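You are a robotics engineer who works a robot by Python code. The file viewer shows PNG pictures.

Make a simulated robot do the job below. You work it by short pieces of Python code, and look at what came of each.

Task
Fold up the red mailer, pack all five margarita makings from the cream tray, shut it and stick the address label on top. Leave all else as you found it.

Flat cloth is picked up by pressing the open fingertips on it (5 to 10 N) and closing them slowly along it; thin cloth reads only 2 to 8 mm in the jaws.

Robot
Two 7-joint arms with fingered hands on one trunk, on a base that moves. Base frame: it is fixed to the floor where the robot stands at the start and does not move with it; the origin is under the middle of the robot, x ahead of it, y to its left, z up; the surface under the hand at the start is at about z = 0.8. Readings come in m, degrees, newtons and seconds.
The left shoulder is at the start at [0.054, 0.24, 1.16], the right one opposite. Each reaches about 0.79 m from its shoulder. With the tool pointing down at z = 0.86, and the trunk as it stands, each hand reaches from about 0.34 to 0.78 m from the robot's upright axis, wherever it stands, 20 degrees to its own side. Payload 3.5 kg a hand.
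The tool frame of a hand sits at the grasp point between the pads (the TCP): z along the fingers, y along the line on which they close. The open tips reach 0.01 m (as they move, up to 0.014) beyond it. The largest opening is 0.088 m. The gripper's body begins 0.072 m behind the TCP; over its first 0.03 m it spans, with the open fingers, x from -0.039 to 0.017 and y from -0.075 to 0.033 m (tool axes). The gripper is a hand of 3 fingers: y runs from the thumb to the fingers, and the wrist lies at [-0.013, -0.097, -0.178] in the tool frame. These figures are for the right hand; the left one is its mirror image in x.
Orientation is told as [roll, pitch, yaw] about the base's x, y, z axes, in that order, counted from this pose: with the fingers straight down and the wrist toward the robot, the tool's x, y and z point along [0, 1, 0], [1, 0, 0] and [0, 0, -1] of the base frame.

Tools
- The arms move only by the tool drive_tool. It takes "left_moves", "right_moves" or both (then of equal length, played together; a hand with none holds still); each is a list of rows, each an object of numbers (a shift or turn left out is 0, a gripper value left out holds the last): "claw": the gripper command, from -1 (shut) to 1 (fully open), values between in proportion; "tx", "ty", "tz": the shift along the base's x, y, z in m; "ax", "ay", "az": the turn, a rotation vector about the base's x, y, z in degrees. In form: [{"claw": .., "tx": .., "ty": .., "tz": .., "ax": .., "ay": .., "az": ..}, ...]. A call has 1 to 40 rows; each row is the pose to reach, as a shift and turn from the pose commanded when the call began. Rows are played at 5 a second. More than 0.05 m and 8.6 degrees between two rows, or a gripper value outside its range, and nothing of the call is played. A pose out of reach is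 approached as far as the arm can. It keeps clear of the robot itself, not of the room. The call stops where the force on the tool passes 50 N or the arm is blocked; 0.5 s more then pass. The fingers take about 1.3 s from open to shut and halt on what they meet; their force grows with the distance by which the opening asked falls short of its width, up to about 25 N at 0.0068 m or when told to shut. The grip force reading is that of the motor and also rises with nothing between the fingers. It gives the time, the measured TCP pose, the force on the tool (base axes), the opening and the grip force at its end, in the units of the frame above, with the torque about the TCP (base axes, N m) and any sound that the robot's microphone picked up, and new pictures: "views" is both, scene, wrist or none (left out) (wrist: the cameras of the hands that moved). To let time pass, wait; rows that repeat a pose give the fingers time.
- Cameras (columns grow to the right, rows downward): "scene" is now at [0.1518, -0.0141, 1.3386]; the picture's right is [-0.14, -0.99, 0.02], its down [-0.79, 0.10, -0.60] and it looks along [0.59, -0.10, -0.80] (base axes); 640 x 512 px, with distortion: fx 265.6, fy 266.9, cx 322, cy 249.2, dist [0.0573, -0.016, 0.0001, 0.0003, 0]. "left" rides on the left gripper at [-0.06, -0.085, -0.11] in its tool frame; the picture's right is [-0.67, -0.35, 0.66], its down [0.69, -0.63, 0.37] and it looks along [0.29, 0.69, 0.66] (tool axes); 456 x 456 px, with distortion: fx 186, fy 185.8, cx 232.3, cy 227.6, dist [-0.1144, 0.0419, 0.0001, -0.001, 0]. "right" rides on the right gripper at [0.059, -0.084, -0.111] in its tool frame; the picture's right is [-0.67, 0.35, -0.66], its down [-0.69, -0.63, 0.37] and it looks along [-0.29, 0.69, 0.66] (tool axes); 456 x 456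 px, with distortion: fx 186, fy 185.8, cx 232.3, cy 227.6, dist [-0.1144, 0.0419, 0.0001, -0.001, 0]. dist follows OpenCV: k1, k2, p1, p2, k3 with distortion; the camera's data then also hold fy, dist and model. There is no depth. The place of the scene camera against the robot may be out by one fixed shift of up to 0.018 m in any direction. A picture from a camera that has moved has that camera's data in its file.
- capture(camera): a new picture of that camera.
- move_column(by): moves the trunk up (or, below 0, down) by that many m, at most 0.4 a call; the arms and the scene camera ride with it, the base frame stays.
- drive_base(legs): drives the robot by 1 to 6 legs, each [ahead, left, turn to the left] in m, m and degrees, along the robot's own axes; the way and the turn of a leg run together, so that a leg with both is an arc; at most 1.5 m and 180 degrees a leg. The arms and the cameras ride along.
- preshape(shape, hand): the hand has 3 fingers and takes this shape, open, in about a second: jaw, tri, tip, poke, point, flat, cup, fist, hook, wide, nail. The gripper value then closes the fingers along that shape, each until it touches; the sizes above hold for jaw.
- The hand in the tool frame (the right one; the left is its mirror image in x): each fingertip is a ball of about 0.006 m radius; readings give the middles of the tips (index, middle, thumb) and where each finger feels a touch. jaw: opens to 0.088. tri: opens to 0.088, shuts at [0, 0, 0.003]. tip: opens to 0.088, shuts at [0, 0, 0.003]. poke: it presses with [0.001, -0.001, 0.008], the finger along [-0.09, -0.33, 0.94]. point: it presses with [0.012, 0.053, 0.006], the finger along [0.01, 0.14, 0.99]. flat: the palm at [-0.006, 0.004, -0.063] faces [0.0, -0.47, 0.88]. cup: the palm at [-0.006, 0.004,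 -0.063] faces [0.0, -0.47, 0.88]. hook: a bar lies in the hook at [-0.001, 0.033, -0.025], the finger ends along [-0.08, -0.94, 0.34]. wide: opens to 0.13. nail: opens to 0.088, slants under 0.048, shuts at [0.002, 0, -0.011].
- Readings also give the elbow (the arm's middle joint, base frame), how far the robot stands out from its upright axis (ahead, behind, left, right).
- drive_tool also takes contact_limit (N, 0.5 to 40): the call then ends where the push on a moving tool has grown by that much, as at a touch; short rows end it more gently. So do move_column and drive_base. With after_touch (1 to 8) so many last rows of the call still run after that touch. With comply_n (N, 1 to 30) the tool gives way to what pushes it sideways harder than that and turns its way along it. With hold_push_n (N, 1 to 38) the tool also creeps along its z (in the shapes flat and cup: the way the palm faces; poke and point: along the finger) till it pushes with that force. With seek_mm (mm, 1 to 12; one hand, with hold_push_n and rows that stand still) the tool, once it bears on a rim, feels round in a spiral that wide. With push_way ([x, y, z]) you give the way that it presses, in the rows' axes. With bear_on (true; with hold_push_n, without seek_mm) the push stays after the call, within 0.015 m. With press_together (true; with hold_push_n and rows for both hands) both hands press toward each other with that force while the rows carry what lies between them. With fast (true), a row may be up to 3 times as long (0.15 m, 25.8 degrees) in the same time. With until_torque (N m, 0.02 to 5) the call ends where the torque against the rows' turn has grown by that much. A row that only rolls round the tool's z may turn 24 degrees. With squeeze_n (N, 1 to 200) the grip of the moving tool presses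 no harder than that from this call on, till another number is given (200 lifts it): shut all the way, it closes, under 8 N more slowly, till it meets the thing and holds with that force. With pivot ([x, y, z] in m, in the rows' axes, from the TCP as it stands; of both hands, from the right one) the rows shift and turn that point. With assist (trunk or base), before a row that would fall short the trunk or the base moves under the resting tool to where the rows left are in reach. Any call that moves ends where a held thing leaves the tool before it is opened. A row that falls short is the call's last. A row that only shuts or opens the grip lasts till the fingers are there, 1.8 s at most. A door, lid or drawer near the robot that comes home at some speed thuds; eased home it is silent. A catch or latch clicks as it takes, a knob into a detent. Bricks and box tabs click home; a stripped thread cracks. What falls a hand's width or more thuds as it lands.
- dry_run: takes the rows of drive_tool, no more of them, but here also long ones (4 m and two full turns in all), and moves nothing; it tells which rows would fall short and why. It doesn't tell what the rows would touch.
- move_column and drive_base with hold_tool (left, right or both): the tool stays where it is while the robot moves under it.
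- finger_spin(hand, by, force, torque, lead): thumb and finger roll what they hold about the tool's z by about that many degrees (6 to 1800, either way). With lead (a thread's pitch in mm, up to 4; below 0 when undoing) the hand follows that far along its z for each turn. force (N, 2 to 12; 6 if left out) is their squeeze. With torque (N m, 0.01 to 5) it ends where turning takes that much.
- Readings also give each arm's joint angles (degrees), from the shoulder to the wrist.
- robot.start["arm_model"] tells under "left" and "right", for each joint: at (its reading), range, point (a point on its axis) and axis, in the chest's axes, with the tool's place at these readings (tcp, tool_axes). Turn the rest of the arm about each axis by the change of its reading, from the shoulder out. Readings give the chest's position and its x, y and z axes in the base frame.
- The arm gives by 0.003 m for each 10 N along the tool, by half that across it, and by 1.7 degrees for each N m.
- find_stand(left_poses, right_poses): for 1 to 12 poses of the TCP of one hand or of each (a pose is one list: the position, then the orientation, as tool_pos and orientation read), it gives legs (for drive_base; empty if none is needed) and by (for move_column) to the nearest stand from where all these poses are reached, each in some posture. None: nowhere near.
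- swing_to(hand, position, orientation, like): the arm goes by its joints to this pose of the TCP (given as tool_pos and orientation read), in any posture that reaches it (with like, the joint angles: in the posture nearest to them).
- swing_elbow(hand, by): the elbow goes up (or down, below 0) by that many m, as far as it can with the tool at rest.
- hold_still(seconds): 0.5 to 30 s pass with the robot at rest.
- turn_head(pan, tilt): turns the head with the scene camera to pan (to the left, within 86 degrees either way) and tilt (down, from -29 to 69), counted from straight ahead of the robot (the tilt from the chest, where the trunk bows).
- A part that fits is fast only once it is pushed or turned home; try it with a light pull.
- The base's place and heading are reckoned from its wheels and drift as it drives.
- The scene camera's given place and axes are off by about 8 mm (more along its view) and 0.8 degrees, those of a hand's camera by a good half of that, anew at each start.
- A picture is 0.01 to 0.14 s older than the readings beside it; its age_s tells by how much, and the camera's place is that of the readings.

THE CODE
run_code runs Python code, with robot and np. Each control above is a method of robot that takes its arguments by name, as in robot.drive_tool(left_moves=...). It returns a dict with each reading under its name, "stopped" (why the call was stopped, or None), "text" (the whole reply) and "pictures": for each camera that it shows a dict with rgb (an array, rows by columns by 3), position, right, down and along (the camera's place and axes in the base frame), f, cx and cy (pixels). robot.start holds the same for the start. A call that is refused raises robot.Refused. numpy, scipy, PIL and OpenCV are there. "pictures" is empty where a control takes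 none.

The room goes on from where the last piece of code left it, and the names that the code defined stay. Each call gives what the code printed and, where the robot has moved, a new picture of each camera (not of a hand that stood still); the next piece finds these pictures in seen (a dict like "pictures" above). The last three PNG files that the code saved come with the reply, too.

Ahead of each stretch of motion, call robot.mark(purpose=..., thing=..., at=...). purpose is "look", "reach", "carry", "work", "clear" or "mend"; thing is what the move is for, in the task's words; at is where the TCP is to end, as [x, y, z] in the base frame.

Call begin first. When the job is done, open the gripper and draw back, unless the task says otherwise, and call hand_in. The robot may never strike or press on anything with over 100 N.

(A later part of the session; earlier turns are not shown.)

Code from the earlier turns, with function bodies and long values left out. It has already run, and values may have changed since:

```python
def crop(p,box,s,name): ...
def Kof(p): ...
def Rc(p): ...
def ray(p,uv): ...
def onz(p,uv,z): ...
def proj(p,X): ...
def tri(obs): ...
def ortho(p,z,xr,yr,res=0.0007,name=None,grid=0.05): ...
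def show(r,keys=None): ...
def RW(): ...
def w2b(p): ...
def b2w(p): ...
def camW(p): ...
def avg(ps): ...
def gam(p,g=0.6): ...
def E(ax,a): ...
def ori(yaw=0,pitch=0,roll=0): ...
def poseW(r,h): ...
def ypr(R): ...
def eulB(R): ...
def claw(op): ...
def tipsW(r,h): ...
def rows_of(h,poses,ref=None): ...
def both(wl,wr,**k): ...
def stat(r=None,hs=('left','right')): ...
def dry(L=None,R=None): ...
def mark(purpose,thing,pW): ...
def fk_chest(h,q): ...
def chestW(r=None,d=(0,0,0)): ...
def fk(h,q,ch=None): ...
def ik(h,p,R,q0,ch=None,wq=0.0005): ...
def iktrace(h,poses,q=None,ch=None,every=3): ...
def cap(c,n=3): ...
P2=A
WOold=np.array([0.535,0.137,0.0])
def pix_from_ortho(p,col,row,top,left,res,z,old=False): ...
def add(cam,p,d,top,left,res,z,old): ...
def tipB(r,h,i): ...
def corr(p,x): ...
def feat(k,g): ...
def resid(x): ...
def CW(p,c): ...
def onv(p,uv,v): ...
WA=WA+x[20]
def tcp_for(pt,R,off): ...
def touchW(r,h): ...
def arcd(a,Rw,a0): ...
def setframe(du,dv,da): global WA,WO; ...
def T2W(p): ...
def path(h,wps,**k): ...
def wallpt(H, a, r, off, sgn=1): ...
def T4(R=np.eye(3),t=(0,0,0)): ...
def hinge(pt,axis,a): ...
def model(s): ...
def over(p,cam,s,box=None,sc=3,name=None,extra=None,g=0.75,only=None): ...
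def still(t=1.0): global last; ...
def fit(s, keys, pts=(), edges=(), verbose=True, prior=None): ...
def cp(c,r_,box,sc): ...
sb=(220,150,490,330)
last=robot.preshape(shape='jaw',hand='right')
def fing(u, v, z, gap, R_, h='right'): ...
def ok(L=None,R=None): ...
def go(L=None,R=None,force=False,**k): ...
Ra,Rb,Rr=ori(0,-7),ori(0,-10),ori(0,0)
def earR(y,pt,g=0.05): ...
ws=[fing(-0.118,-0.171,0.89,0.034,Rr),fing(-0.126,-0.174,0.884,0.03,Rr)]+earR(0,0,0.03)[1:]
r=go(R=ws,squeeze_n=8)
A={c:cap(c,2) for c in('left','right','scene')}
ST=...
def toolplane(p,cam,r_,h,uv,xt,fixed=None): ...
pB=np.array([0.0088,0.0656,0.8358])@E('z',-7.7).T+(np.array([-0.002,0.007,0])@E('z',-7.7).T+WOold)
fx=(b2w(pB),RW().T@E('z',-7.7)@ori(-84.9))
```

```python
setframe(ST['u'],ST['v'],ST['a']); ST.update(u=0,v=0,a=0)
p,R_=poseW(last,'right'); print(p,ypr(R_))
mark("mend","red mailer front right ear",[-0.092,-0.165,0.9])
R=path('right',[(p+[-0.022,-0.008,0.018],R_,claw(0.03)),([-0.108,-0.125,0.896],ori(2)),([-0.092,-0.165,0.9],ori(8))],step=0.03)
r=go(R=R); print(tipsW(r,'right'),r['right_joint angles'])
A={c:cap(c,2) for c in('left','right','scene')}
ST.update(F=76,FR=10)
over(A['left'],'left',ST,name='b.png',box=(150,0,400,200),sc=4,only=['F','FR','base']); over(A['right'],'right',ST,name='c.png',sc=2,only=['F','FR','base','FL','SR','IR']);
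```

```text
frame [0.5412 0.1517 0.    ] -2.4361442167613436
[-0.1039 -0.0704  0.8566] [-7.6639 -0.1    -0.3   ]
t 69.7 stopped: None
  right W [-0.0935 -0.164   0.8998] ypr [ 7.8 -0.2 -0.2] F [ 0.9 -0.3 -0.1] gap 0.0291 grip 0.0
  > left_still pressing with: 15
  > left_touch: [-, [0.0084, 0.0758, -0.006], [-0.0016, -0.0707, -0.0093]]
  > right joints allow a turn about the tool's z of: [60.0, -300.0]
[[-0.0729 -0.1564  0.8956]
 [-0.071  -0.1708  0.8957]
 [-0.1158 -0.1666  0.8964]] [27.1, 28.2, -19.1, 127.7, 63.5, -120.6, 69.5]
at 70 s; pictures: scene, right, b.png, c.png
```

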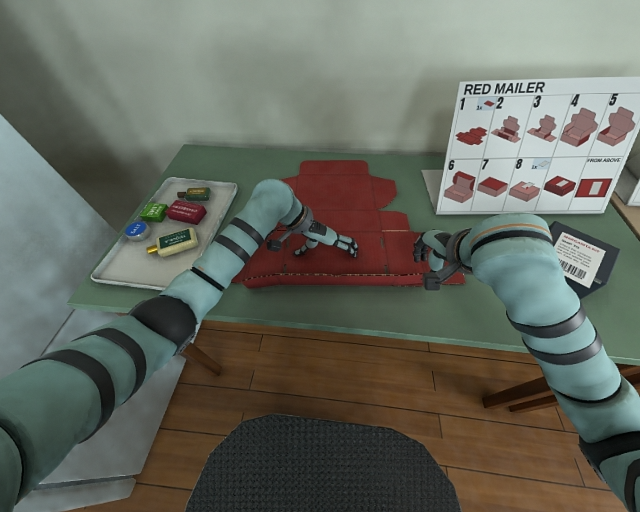

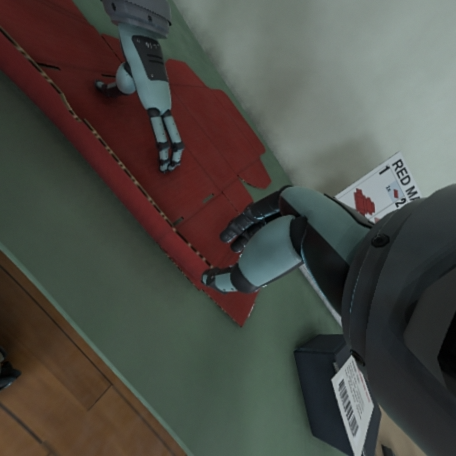

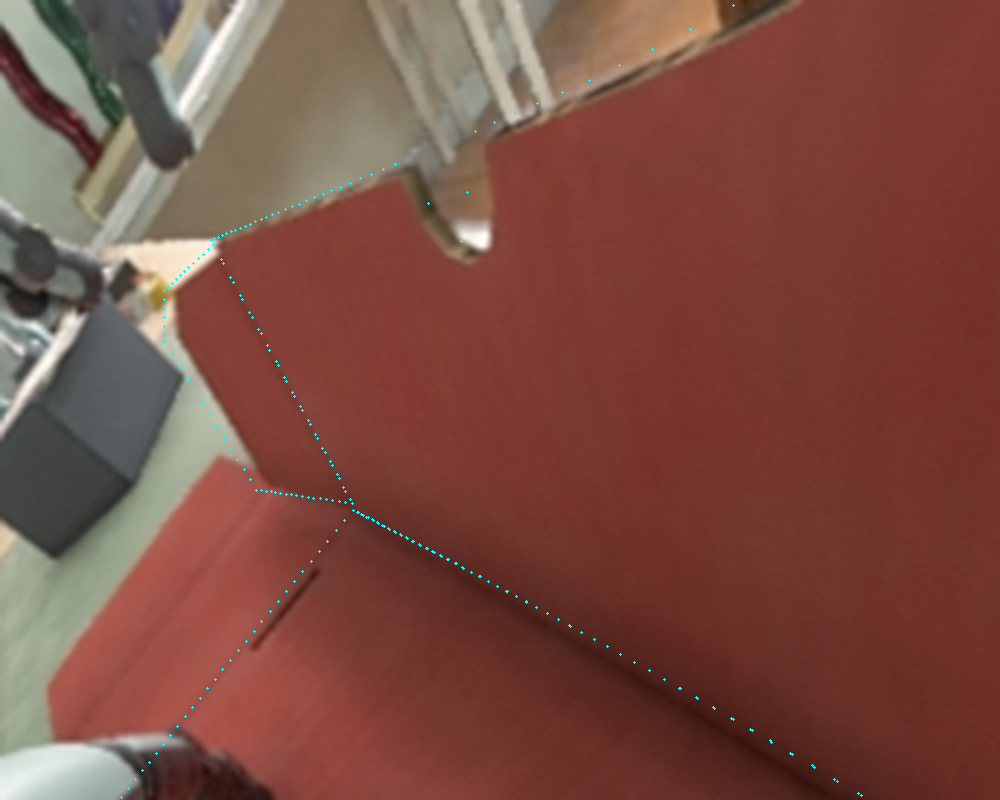

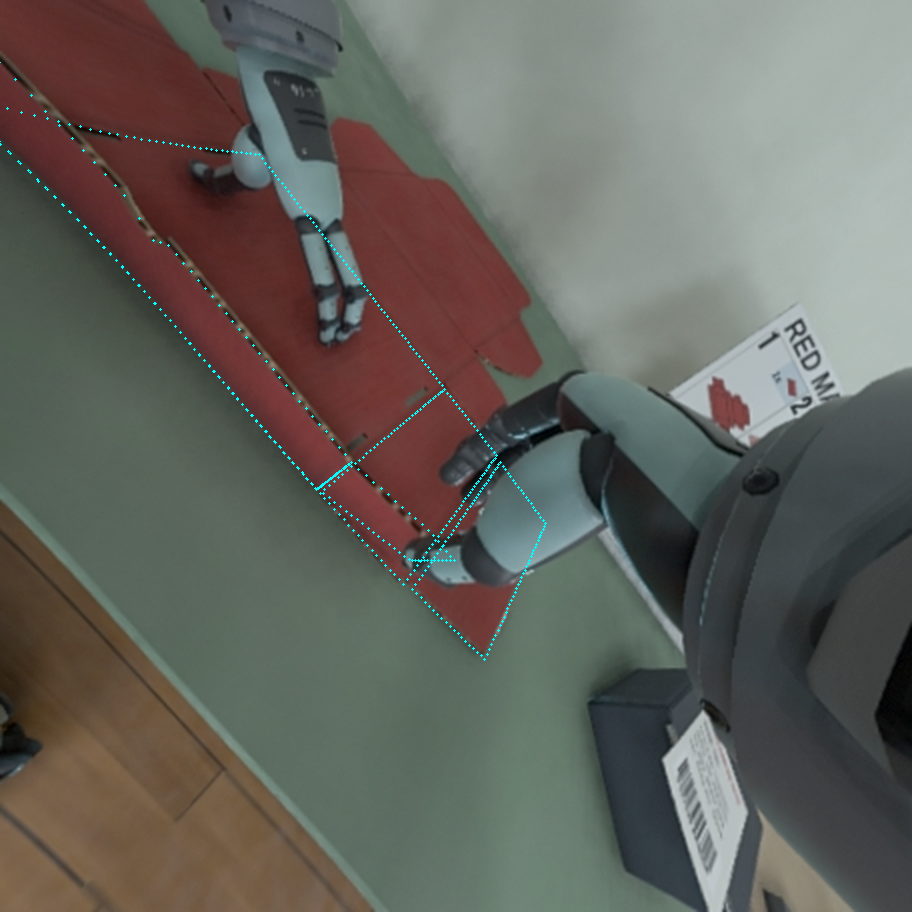

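```python
ST.update(F=77.5,FR=6)
def pan(n,pt,**kw):
    s=dict(ST); s.update(kw); model(s); T=model.T[n]; return (T@np.r_[pt[0],pt[1],pt[2] if len(pt)>2 else 0,1])[:3]
def earpose(b,F,pitch,s_=0.064,r_=0.045,g=-1):
    n='FR' if g<0 else 'FL'; return pan(n,(-0.079-s_,g*(0.123+r_)),F=F,**{n:b}),ori(-g*b,pitch)
p0,Rg=earpose(6,77.5,-4); print(p0)
down=path('right',[(p0+[0,0,0.012],Rg,claw(0.02)),(p0,Rg,claw(0.014))],step=0.02)
bs=np.linspace(6,156,21)[1:]
turn=[earpose(b,77.5+4*np.sin(np.radians(min(b,180)))-0*b,-4+16*(b-6)/150)+(-1,) for b in bs]
print(ok(R=down+turn)); iktrace('right',down+turn,every=4)
```

```text
[-0.0883 -0.1678  0.865 ]
True
   right 0 [-0.089 -0.167  0.883] [  28.   28.  -20.  124.   63. -120.   70.] err 0.0 0.0 elbow [-0.37 -0.34  0.91]
   right 4 [-0.07  -0.163  0.868] [  29.   31.  -19.  116.   69. -102.   39.] err 0.0 0.0 elbow [-0.36 -0.36  0.92]
   right 8 [-0.051 -0.147  0.871] [ 34.  31. -17. 103.  89. -98.   4.] err 0.0 0.0 elbow [-0.34 -0.35  0.94]
   right 12 [-0.044 -0.124  0.871] [  43.   28.  -19.   87.  111. -109.  -22.] err 0.0 0.0 elbow [-0.29 -0.33  0.96]
   right 16 [-0.05  -0.102  0.871] [  54.   24.  -26.   69.  132. -128.  -39.] err 0.0 0.0 elbow [-0.25 -0.3   0.99]
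   right 20 [-0.067 -0.085  0.869] [  66.   20.  -40.   53.  156. -150.  -48.] err 0.0 0.0 elbow [-0.21 -0.26  1.03]
   right 21 [-0.073 -0.082  0.868] [  70.   20.  -50.   50.  163. -149.  -54.] err 0.0 0.0 elbow [-0.2  -0.25  1.05]
at 70 s; pictures: scene
```

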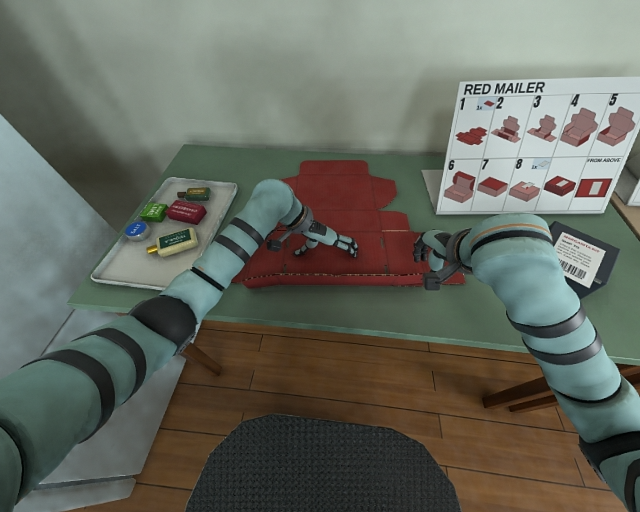

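```python
p0,Rg=earpose(6,77.5,5,s_=0.063)
mark("reach","red mailer front right ear",p0)
down=[(p0+[-0.003,0.001,0.02],Rg,claw(0.022)),(p0+[-0.001,0,0.007],Rg,claw(0.018)),(p0,Rg,claw(0.012)),(p0,Rg,-1)]
r=go(R=down,squeeze_n=10); print(tipsW(r,'right'),touchW(r,'right'))
```

```text
t 71.8 stopped: None
  right W [-0.0893 -0.1691  0.863 ] ypr [6.1 5.3 0.3] F [0.1 0.2 0.6] gap 0.0 grip 10.2
  > left_still pressing with: 15
  > left_touch: [-, [0.0076, 0.0755, -0.0059], [-0.0008, -0.0705, -0.0088]]
  > right_touch: [[0.0051, -0.0022, 0.0041], [-0.0086, -0.0024, 0.0034], [0.0009, -0.0052, 0.0021]]
  > right joints allow a turn about the tool's z of: [60.0, -300.0]
[[-0.0873 -0.1635  0.8603]
 [-0.085  -0.178   0.8602]
 [-0.0974 -0.1704  0.8593]] [array([-0.0917, -0.1642,  0.8587]), array([-0.0905, -0.1779,  0.8593]), array([-0.0944, -0.1688,  0.8604])]
at 72 s; pictures: scene, right
```

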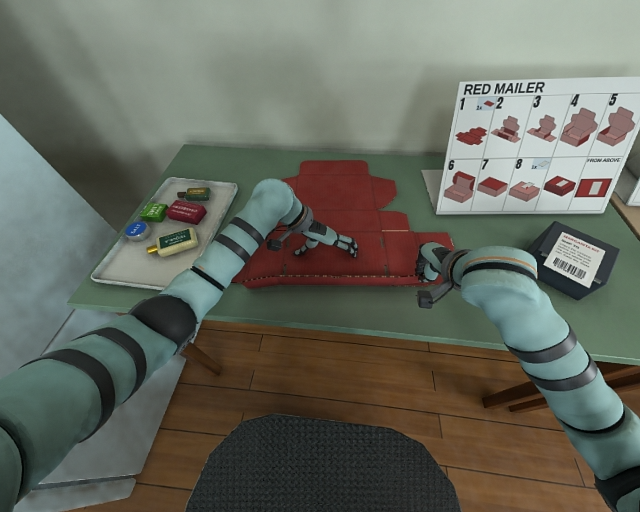

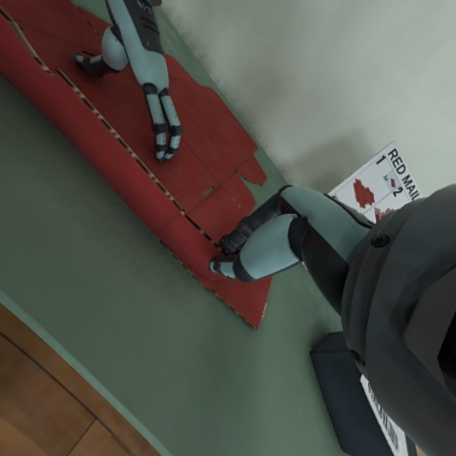

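```python
PC=np.array([0,-0.0037,0.003])
def earpose(b,F,pitch,s_=0.0595,r_=0.0465,g=-1):
    n='FR' if g<0 else 'FL'; R_=ori(-g*b,pitch); return tcp_for(pan(n,(-0.079-s_,g*(0.123+r_)),F=F,**{n:b}),R_,PC),R_
print(earpose(6,74.5,5)[0],poseW(last,'right')[0])
bs=6+150*np.r_[0.03,np.linspace(0.08,0.975,18),1]
turn=[earpose(b,75+min(4,(b-6)/8),5-3*(b-6)/150)+(-1,) for b in bs]
mark("work","red mailer front right ear",turn[-1][0])
r=go(R=turn); print(tipsW(r,'right'),touchW(r,'right'),r['right_joint angles'])
A={c:cap(c,2) for c in('left','right','scene')}
ST.update(F=79,FR=156)
over(A['left'],'left',ST,name='b.png',box=(150,0,400,200),sc=4,only=['F','FR','base']); over(A['scene'],'scene',ST,box=sb,name='a.png',sc=4);
```

```text
[-0.0868 -0.1689  0.8634] [-0.0893 -0.1691  0.863 ]
t 76.3 stopped: None
  right W [-0.0715 -0.0762  0.8696] ypr [156.    1.8  -0.5] F [2.  4.1 2.2] gap 0.0 grip 9.9
  > left_still pressing with: 15
  > left_touch: [-, [0.0077, 0.075, -0.0055], [-0.0001, -0.0705, -0.0089]]
  > right_touch: [[0.007, 0.0021, 0.0018], [-0.0074, -0.0007, 0.0017], [0.0005, -0.003, 0.0039]]
  > right joints allow a turn about the tool's z of: [210.0, -150.0]
[[-0.0785 -0.0808  0.8649]
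 [-0.0706 -0.0665  0.8657]
 [-0.067  -0.0794  0.8674]] [array([-0.0763, -0.0817,  0.8678]), array([-0.0679, -0.0697,  0.8679]), array([-0.069 , -0.0778,  0.8656])] [67.1, 23.8, -49.0, 65.1, 148.8, -139.4, -55.0]
at 76 s; pictures: scene, right, b.png, a.png
```

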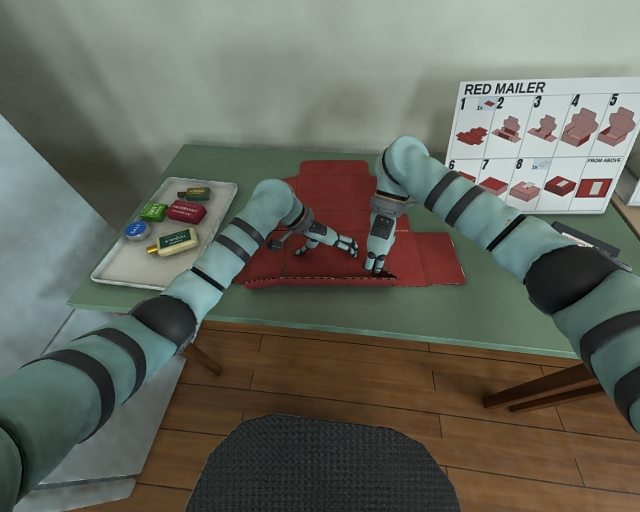

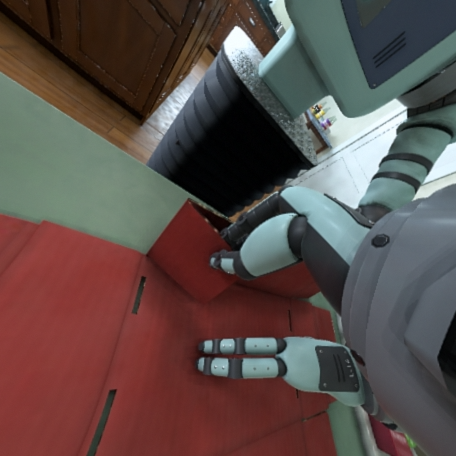

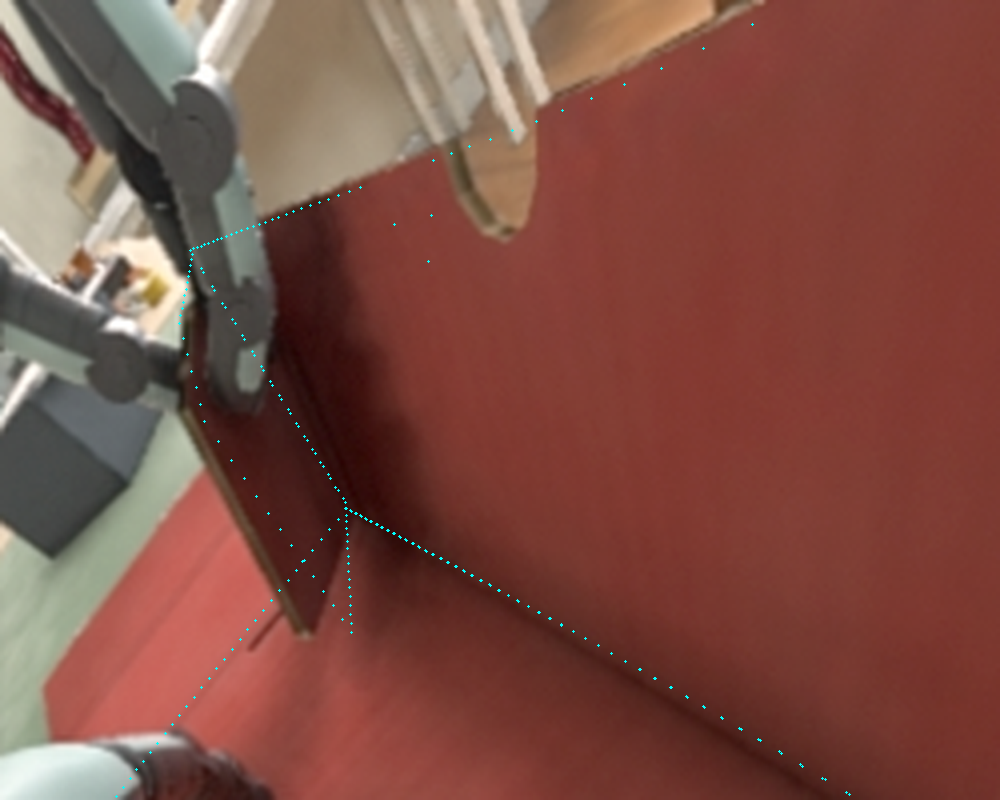

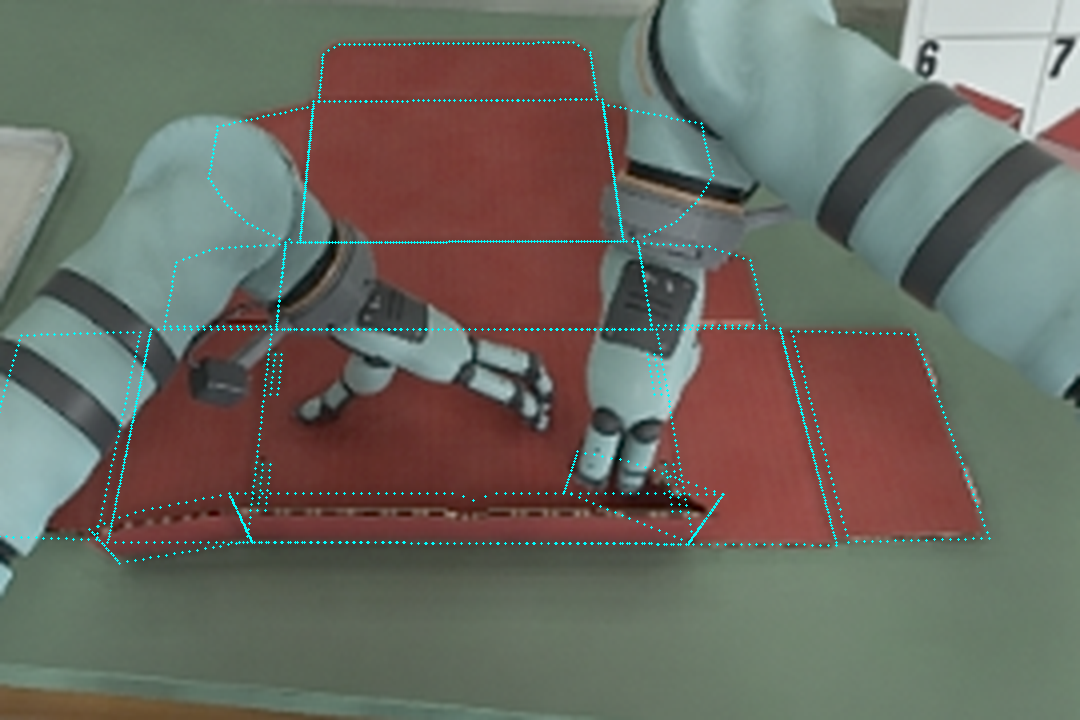

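```python
lb=(150,0,400,200)
ST=fit(ST,['F','FR'],pts=[(A['left'],'left','FR',1,cp(305,635,lb,4)),(A['left'],'left','FR',2,cp(184,408,lb,4))],edges=[(A['scene'],'scene','F',5,4,cp(300,513,sb,4)),(A['scene'],'scene','F',1,2,cp(540,513,sb,4))])
p,R_=poseW(last,'right')
tg,_=earpose(159,73,2); print(p,tg)
r=go(R=[((p+tg)/2,ori(161,3),-1),(tg,ori(166,4),-1)]); print(touchW(r,'right'))
still(1.5); print(np.array(last['right_wrist_torque'])@RW()); still(1.5); print(np.array(last['right_wrist_torque'])@RW())
A={c:cap(c,2) for c in('left','right','scene')}
ST.update(F=73,FR=157)
over(A['left'],'left',ST,name='b.png',box=lb,sc=4,only=['F','FR','base']);
```

```text
{'F': 71.9538, 'FR': 147.783} res [ 0.7 -0.  -1.  -0.6  0.2 -0.1]
[-0.0715 -0.0762  0.8696] [-0.0838 -0.0783  0.8664]
t 77.0 stopped: None
  right W [-0.0862 -0.0767  0.8687] ypr [166.    3.8   0.4] F [2.2 8.2 5.8] gap 0.0 grip 10.2
  > left_still pressing with: 15
  > left_touch: [-, [0.0083, 0.0756, -0.0053], [-0.0007, -0.0712, -0.0092]]
  > right_touch: [[0.004, 0.0077, -0.008], [-0.008, -0.0006, 0.0009], [-0.0013, -0.0042, 0.0041]]
  > right joints allow a turn about the tool's z of: [190.0, -140.0]
[array([-0.0941, -0.0788,  0.8772]), array([-0.0837, -0.0691,  0.8677]), array([-0.082 , -0.0764,  0.8643])]
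t 78.5 {'left': array([ 0.06, -1.62, 14.85]), 'right': array([1.75, 7.81, 5.13])} torque R [-0.023 -0.171 -0.08 ]
[-0.0227 -0.1711 -0.08  ]
t 80.0 {'left': array([ 0.5 , -1.01, 14.98]), 'right': array([1.73, 7.44, 4.69])} torque R [-0.024 -0.151 -0.12 ]
[-0.0236 -0.1511 -0.12  ]
at 80 s; pictures: scene, right, b.png
```

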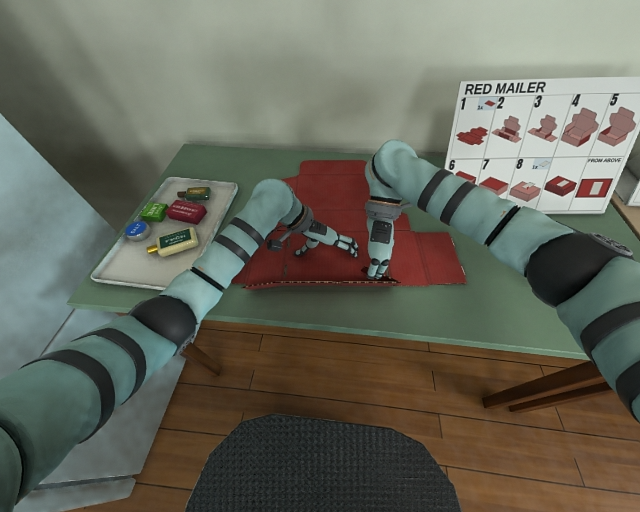

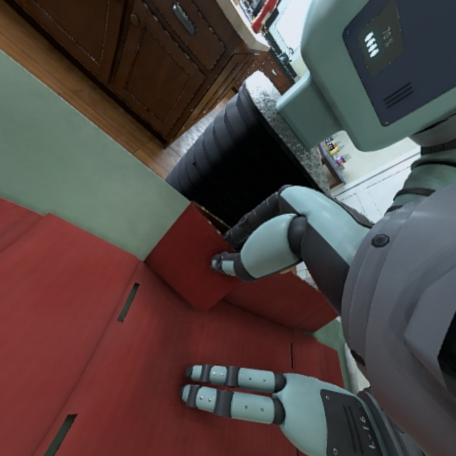

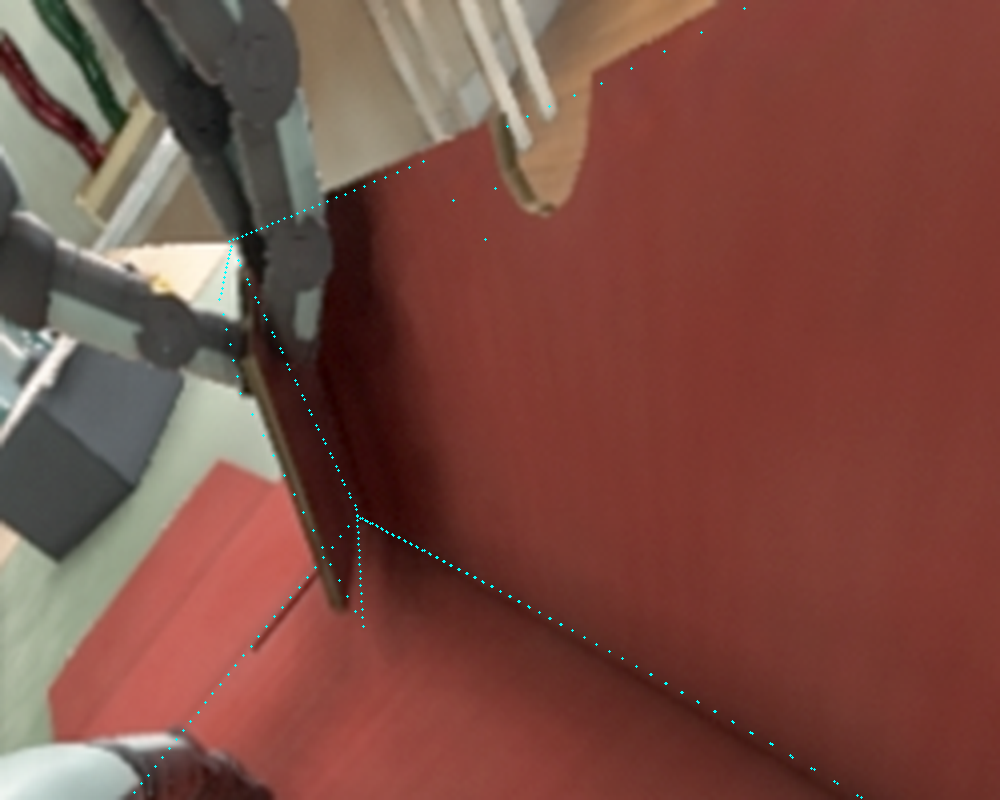

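```python
back=[earpose(b,F,2)+(c,) for b,F,c in((158,72,-1),(150,75,-1),(142,77,claw(0.008)),(134,77,claw(0.008)),(126,77,claw(0.008)),(118,77,claw(0.01)),(110,77,claw(0.012)),(102,77,claw(0.016)),(94,77,claw(0.022)),(88,77,claw(0.03)))]
pe=back[-1][0]
back+=[(pe+[0.001,-0.003,0.018],ori(84,2),claw(0.036)),(pe+[0.004,-0.012,0.042],ori(78,2),claw(0.04)),(pe+[0.012,-0.025,0.055],ori(72,2),claw(0.04))]
mark("clear","red mailer front right ear",back[-1][0])
r=go(R=back)
A={c:cap(c,2) for c in('left','right','scene')}
ST.update(F=77,FR=85)
over(A['left'],'left',ST,name='b.png',box=lb,sc=4,only=['F','FR','base']); over(A['right'],'right',ST,name='c.png',sc=2,only=['F','FR','base','FL','SR','IR']);over(A['scene'],'scene',ST,box=sb,name='a.png',sc=4);
```

```text
t 83.1 stopped: None
  right W [-0.0354 -0.1516  0.9283] ypr [71.8  2.6  0.2] F [1.  0.9 0.2] gap 0.039 grip 0.0
  > left_still pressing with: 15
  > left_touch: [-, [0.0082, 0.0738, -0.0057], [-0.0007, -0.0708, -0.009]]
  > right joints allow a turn about the tool's z of: [120.0, -80.0]
at 83 s; pictures: scene, right, b.png, c.png, a.png
```

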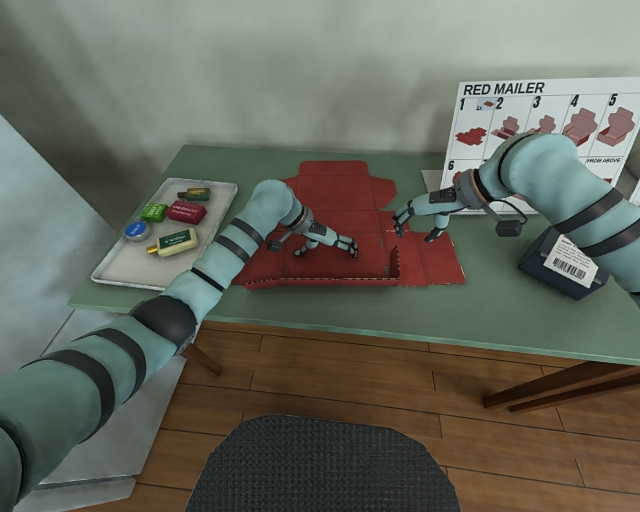

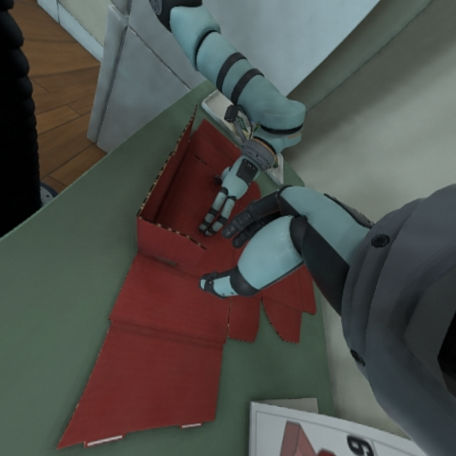

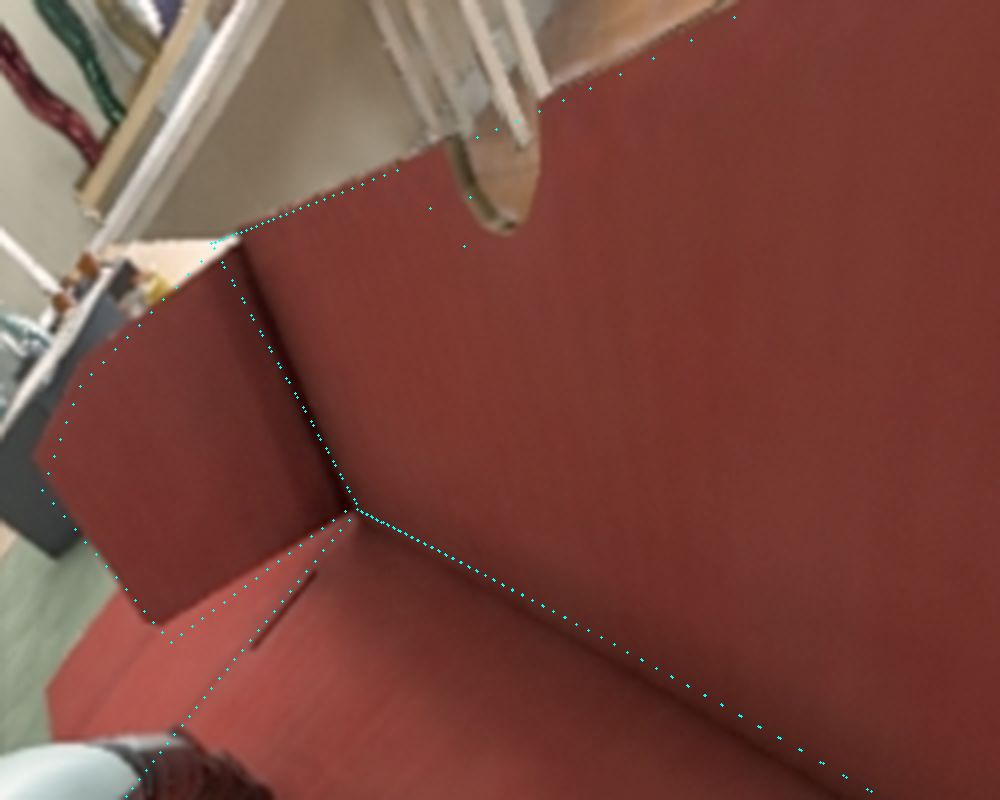

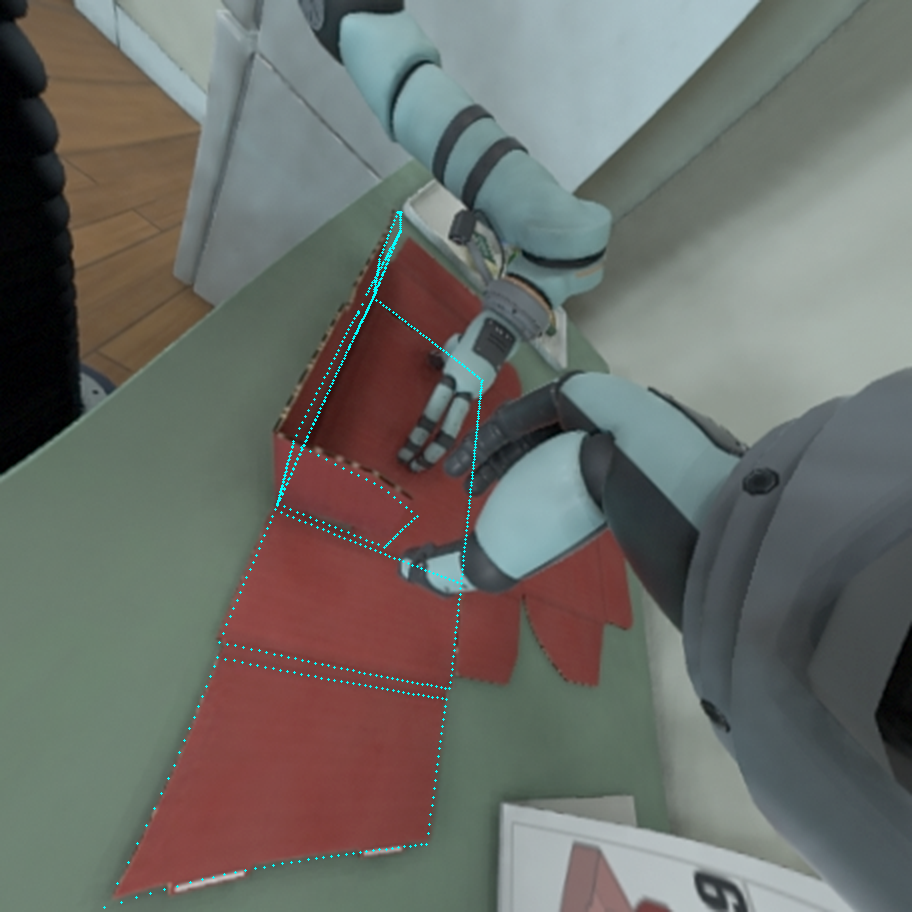

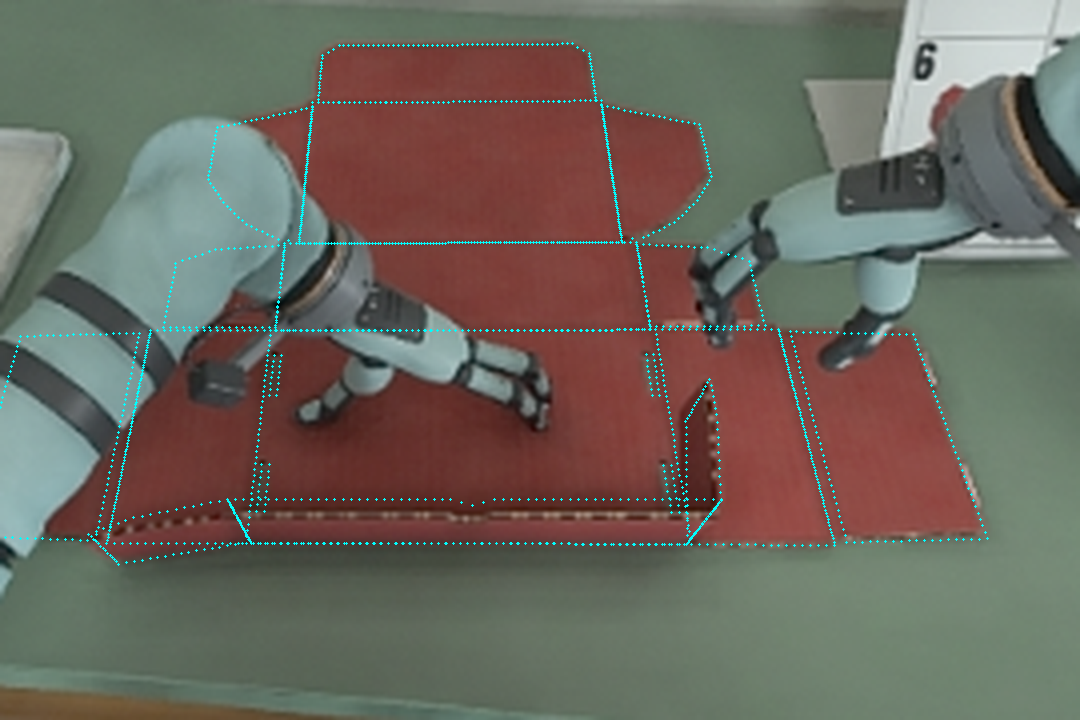

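```python
ST.update(F=71,FR=87)
def legto(pW,hd):
    x0,y0,h0=last['robot x, y, heading']; t=w2b([pW[0],pW[1],0])[:2]-[x0,y0]; dh=hd-h0
    d=E('z',-(h0+dh/2))[:2,:2]@t; return [float(d[0]),float(d[1]),float(dh)]
leg=legto([-0.483,0.0],WA); print(leg)
mark("reach","red mailer back right ear",[0.0,-0.15,0.93])
last=robot.drive_base(legs=[leg],hold_tool='left'); stat(); print(last['robot x, y, heading'],chestW())
last=robot.preshape(shape='nail',hand='right')
A={c:cap(c,2) for c in('left','right','scene')}
sb=(230,160,500,360)
over(A['right'],'right',ST,name='c.png',sc=2);over(A['scene'],'scene',ST,box=sb,name='a.png',sc=4);
```

```text
[0.039921372443945294, -0.03224540420337609, 5.063855783238656]
t 85.2 stopped: None
  left W [0.0043 0.0247 0.7962] ypr [-91.7   1.3   0.3] F [-1.   0.9 15.6] gap 0.1297 grip 0.0
  right W [ 0.0168 -0.1428  0.9269] ypr [77.   2.6  0.2] F [-0.3 -0.3 -0.4] gap 0.039 grip 0.0
  > left_still pressing with: 15
  > left_touch: [-, [0.0074, 0.0753, -0.006], [-0.0017, -0.0717, -0.0098]]
[0.0618, 0.1708, -2.4] (array([-0.4748, -0.0029,  1.1637]), array([[ 0.9923,  0.    ,  0.1241],
       [ 0.    ,  1.    , -0.0006],
       [-0.1241,  0.0006,  0.9923]]))
at 86 s; pictures: scene, right, c.png, a.png
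```

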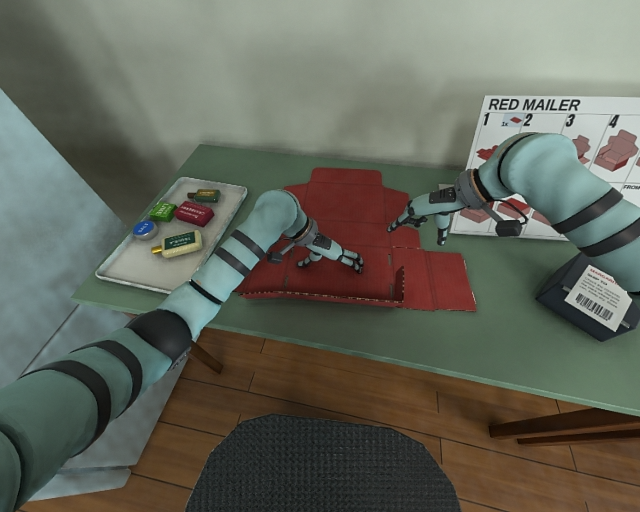

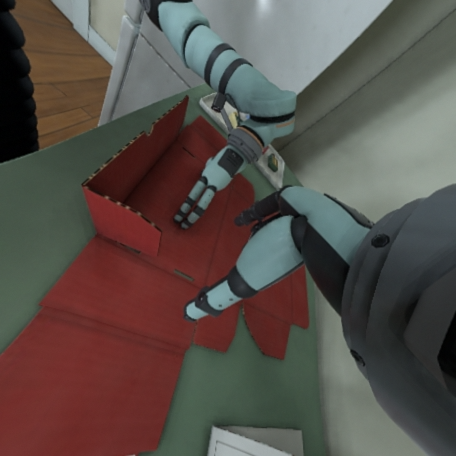

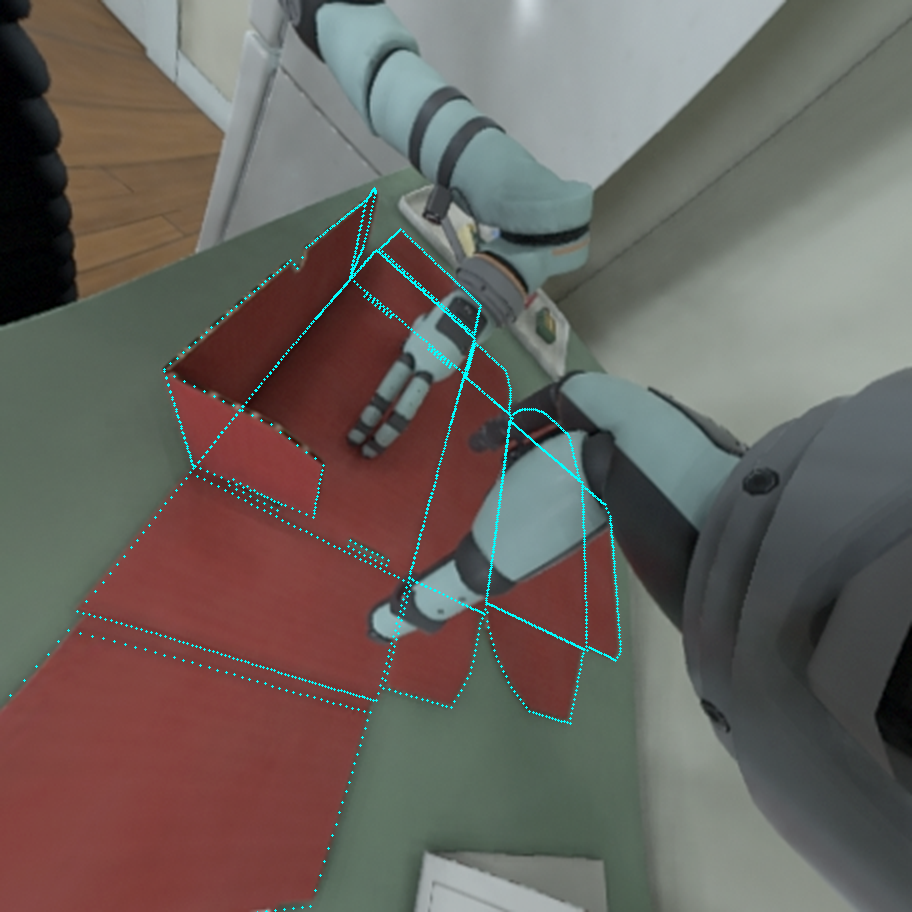

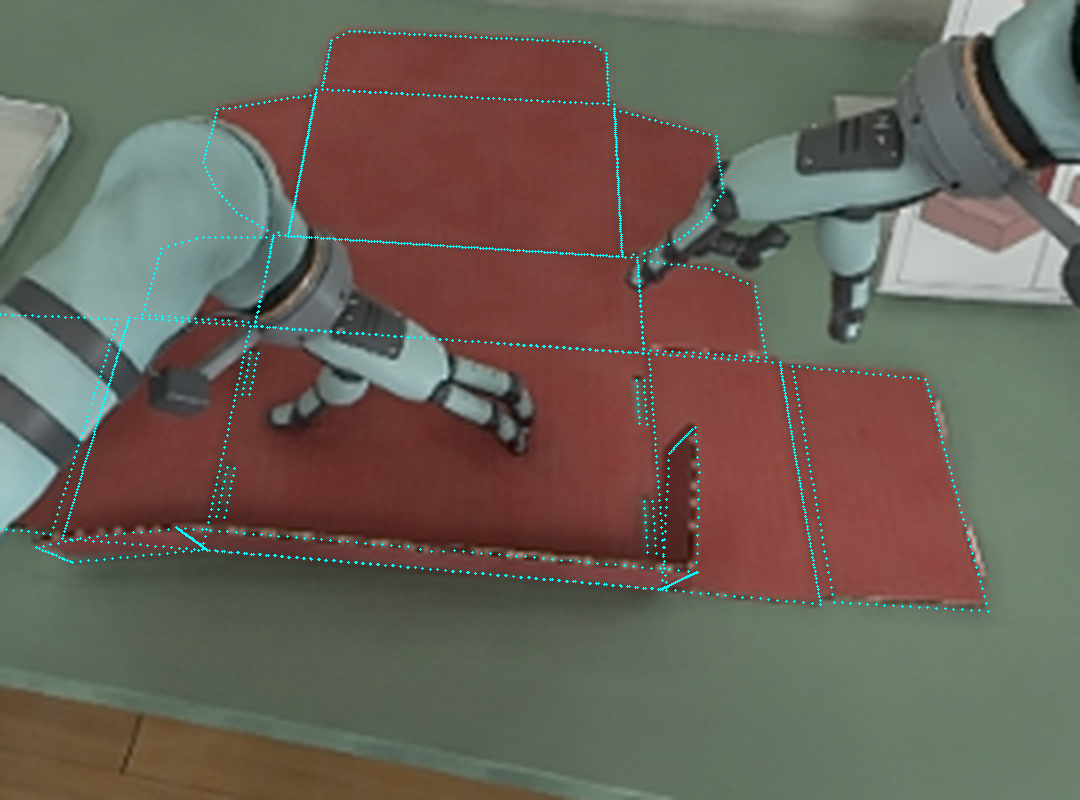

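```python
p,Rl=poseW(last,'left'); y_=ypr(Rl)
mark("work","red mailer",p)
r=go(L=[(p,ori(y_[0],y_[1]-0.6,y_[2]))]*3,hold_push_n=22,bear_on=True); print('tau',np.array(r['left_wrist_torque'])@RW())
TN=np.array([0.0,-0.0349,-0.0066]); c55=claw(0.056)
Rr=ori(72,5); tgt=tcp_for([0.106,-0.210,0.8115],Rr,TN)
mark("reach","red mailer back right ear",tgt)
R=path('right',[(tgt+[-0.02,0.002,0.05],Rr,c55),(tgt,Rr,c55)],step=0.035)
r=go(R=R); print(tipsW(r,'right'),r['right_fingertips'])
A={c:cap(c,2) for c in('right','scene')}
over(A['right'],'right',ST,name='c.png',box=(120,170,320,370),sc=5,extra=tipsW(last,'right'));
```

```text
t 87.1 stopped: None
  left W [0.004  0.0249 0.7965] ypr [-91.6   1.2   0.6] F [-2.3  2.4 21. ] gap 0.1297 grip 0.1
  > left_mean force: [-1.41, 2.33, 20.61]
  > left_still pressing with: 22
  > left_touch: [-, [0.0074, 0.0749, -0.0057], [-0.0015, -0.0711, -0.0101]]
  > right_mean force: [0.26, 0.54, 0.47]
  > left joints allow a turn about the tool's z of: [70.0, -90.0]
tau [ 0.0529 -0.0678  0.03  ]
t 89.1 stopped: None
  right W [ 0.1167 -0.18    0.8075] ypr [72.2  4.7  0. ] F [ 0.6 -0.5  0.7] gap 0.0563 grip 0.0
  > left_still pressing with: 22
  > left_touch: [-, [0.0068, 0.0751, -0.0061], [-0.0009, -0.0714, -0.0103]]
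  > right joints allow a turn about the tool's z of: [170.0, -20.0]
[[ 0.1265 -0.1479  0.8172]
 [ 0.1222 -0.1884  0.847 ]
 [ 0.1057 -0.2126  0.8113]] [[0.0005, 0.0342, -0.0069], [-0.0078, -0.0031, -0.0399], [0.0005, -0.034, -0.0066]]
at 89 s; pictures: scene, right, c.png
```

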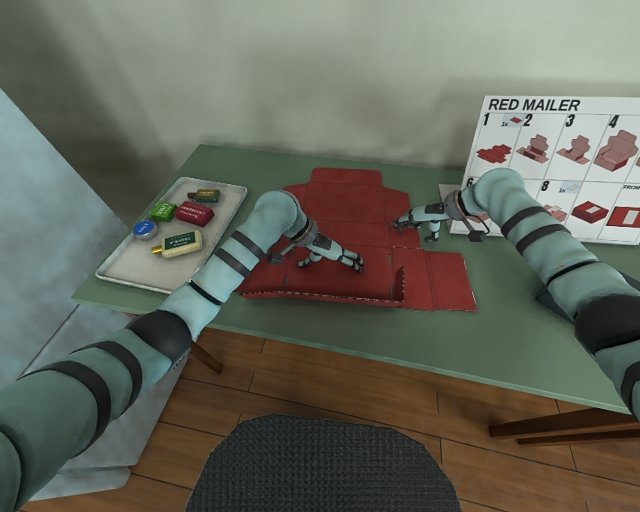

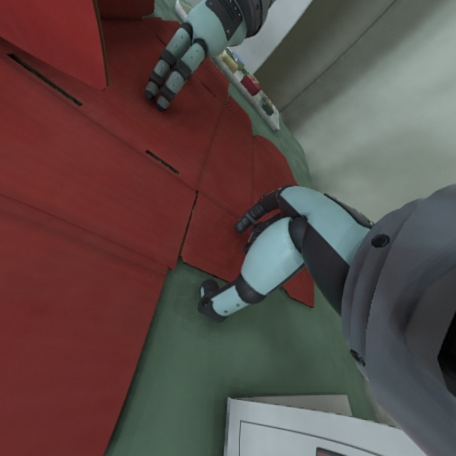

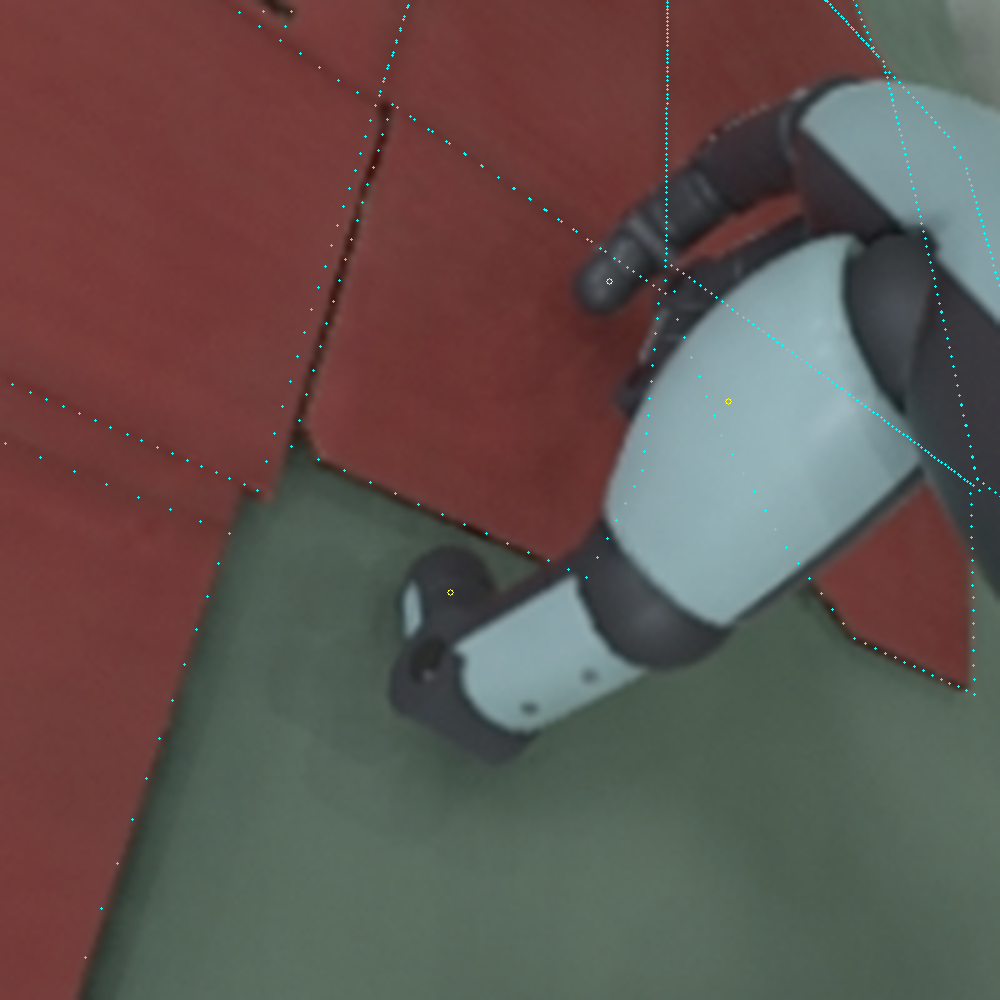

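```python
p,Rr=poseW(last,'right')
mark("work","red mailer back right ear",p+[0,0.015,-0.004])
r=go(R=[(p+[0,0.002,-0.003],Rr),(p+[0,0.005,-0.004],Rr),(p+[0,0.009,-0.004],Rr),(p+[0,0.0125,-0.004],Rr),(p+[0,0.015,-0.004],Rr)],hold_push_n=2.5,push_way=[0,0,-1])
print(tipsW(r,'right'),touchW(r,'right'))
```

```text
t 90.4 stopped: None
  right W [ 0.1169 -0.1659  0.8027] ypr [72.1  4.4 -0.1] F [-0.6 -3.7  2.5] gap 0.0563 grip 0.0
  > left_still pressing with: 22
  > left_touch: [-, [0.0069, 0.0755, -0.0057], [-0.0005, -0.0713, -0.0089]]
  > right_touch: [-, -, [-0.0012, -0.0328, -0.001]]
  > right joints allow a turn about the tool's z of: [170.0, -20.0]
[[ 0.1267 -0.1338  0.8122]
 [ 0.1224 -0.1741  0.8423]
 [ 0.1072 -0.1999  0.8071]] [None, None, array([ 0.108 , -0.1974,  0.8012])]
at 90 s; pictures: scene, right
```

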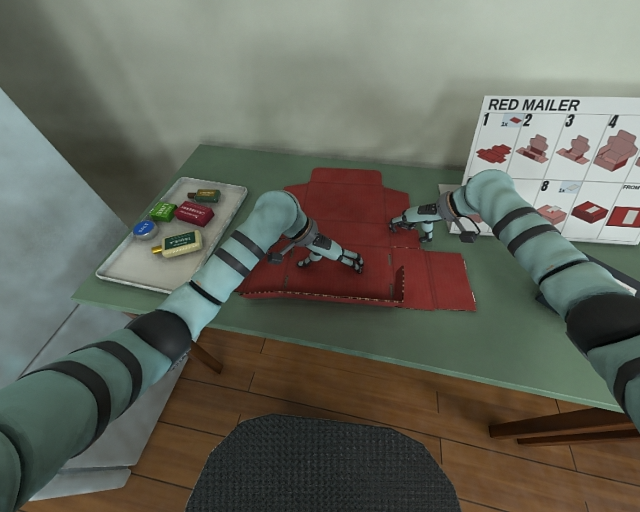

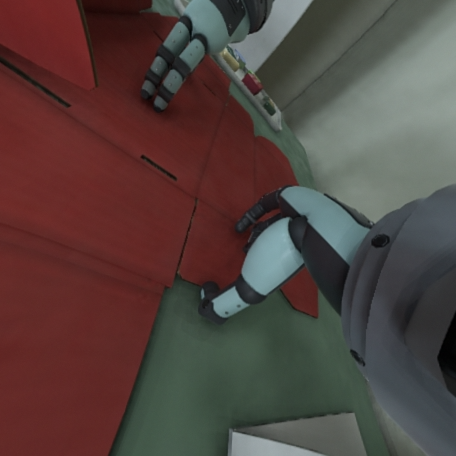

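```python
def wayB(d): return (RW()@np.array(d,float)).round(4).tolist()
def arcv(a,R_,a0=0,g=1):
    a,a0=np.radians([a,a0]); return np.array([0,g*R_*(np.cos(a0)-np.cos(a)),R_*(np.sin(a)-np.sin(a0))])
p,Rr=poseW(last,'right')
ws=[(p+[0,0.0008,0],Rr),(p+[0,0.001,0.001],Rr)]+[(p+[0,0.001,0.0018]+arcv(a,0.074),Rr) for a in(2,5,9,14,20)]
mark("work","red mailer back right ear",ws[-1][0])
r=go(R=ws,hold_push_n=5,push_way=wayB([0,1,0]))
print(tipsW(r,'right'),touchW(r,'right'))
```

```text
t 92.3 stopped: None
  right W [ 0.1174 -0.1626  0.8292] ypr [72.3  4.5 -0.2] F [ 0.2 -5.2  0.6] gap 0.0562 grip 0.1
  > left_still pressing with: 22
  > left_touch: [-, [0.007, 0.075, -0.0062], [0.0007, -0.07, -0.0087]]
  > right_touch: [-, -, [0.004, -0.0344, 0.0004]]
  > right joints allow a turn about the tool's z of: [180.0, -30.0]
[[ 0.1271 -0.1305  0.8388]
 [ 0.1228 -0.1709  0.8688]
 [ 0.1067 -0.1959  0.8341]] [None, None, array([ 0.1032, -0.1941,  0.8261])]
at 92 s; pictures: scene, right
```

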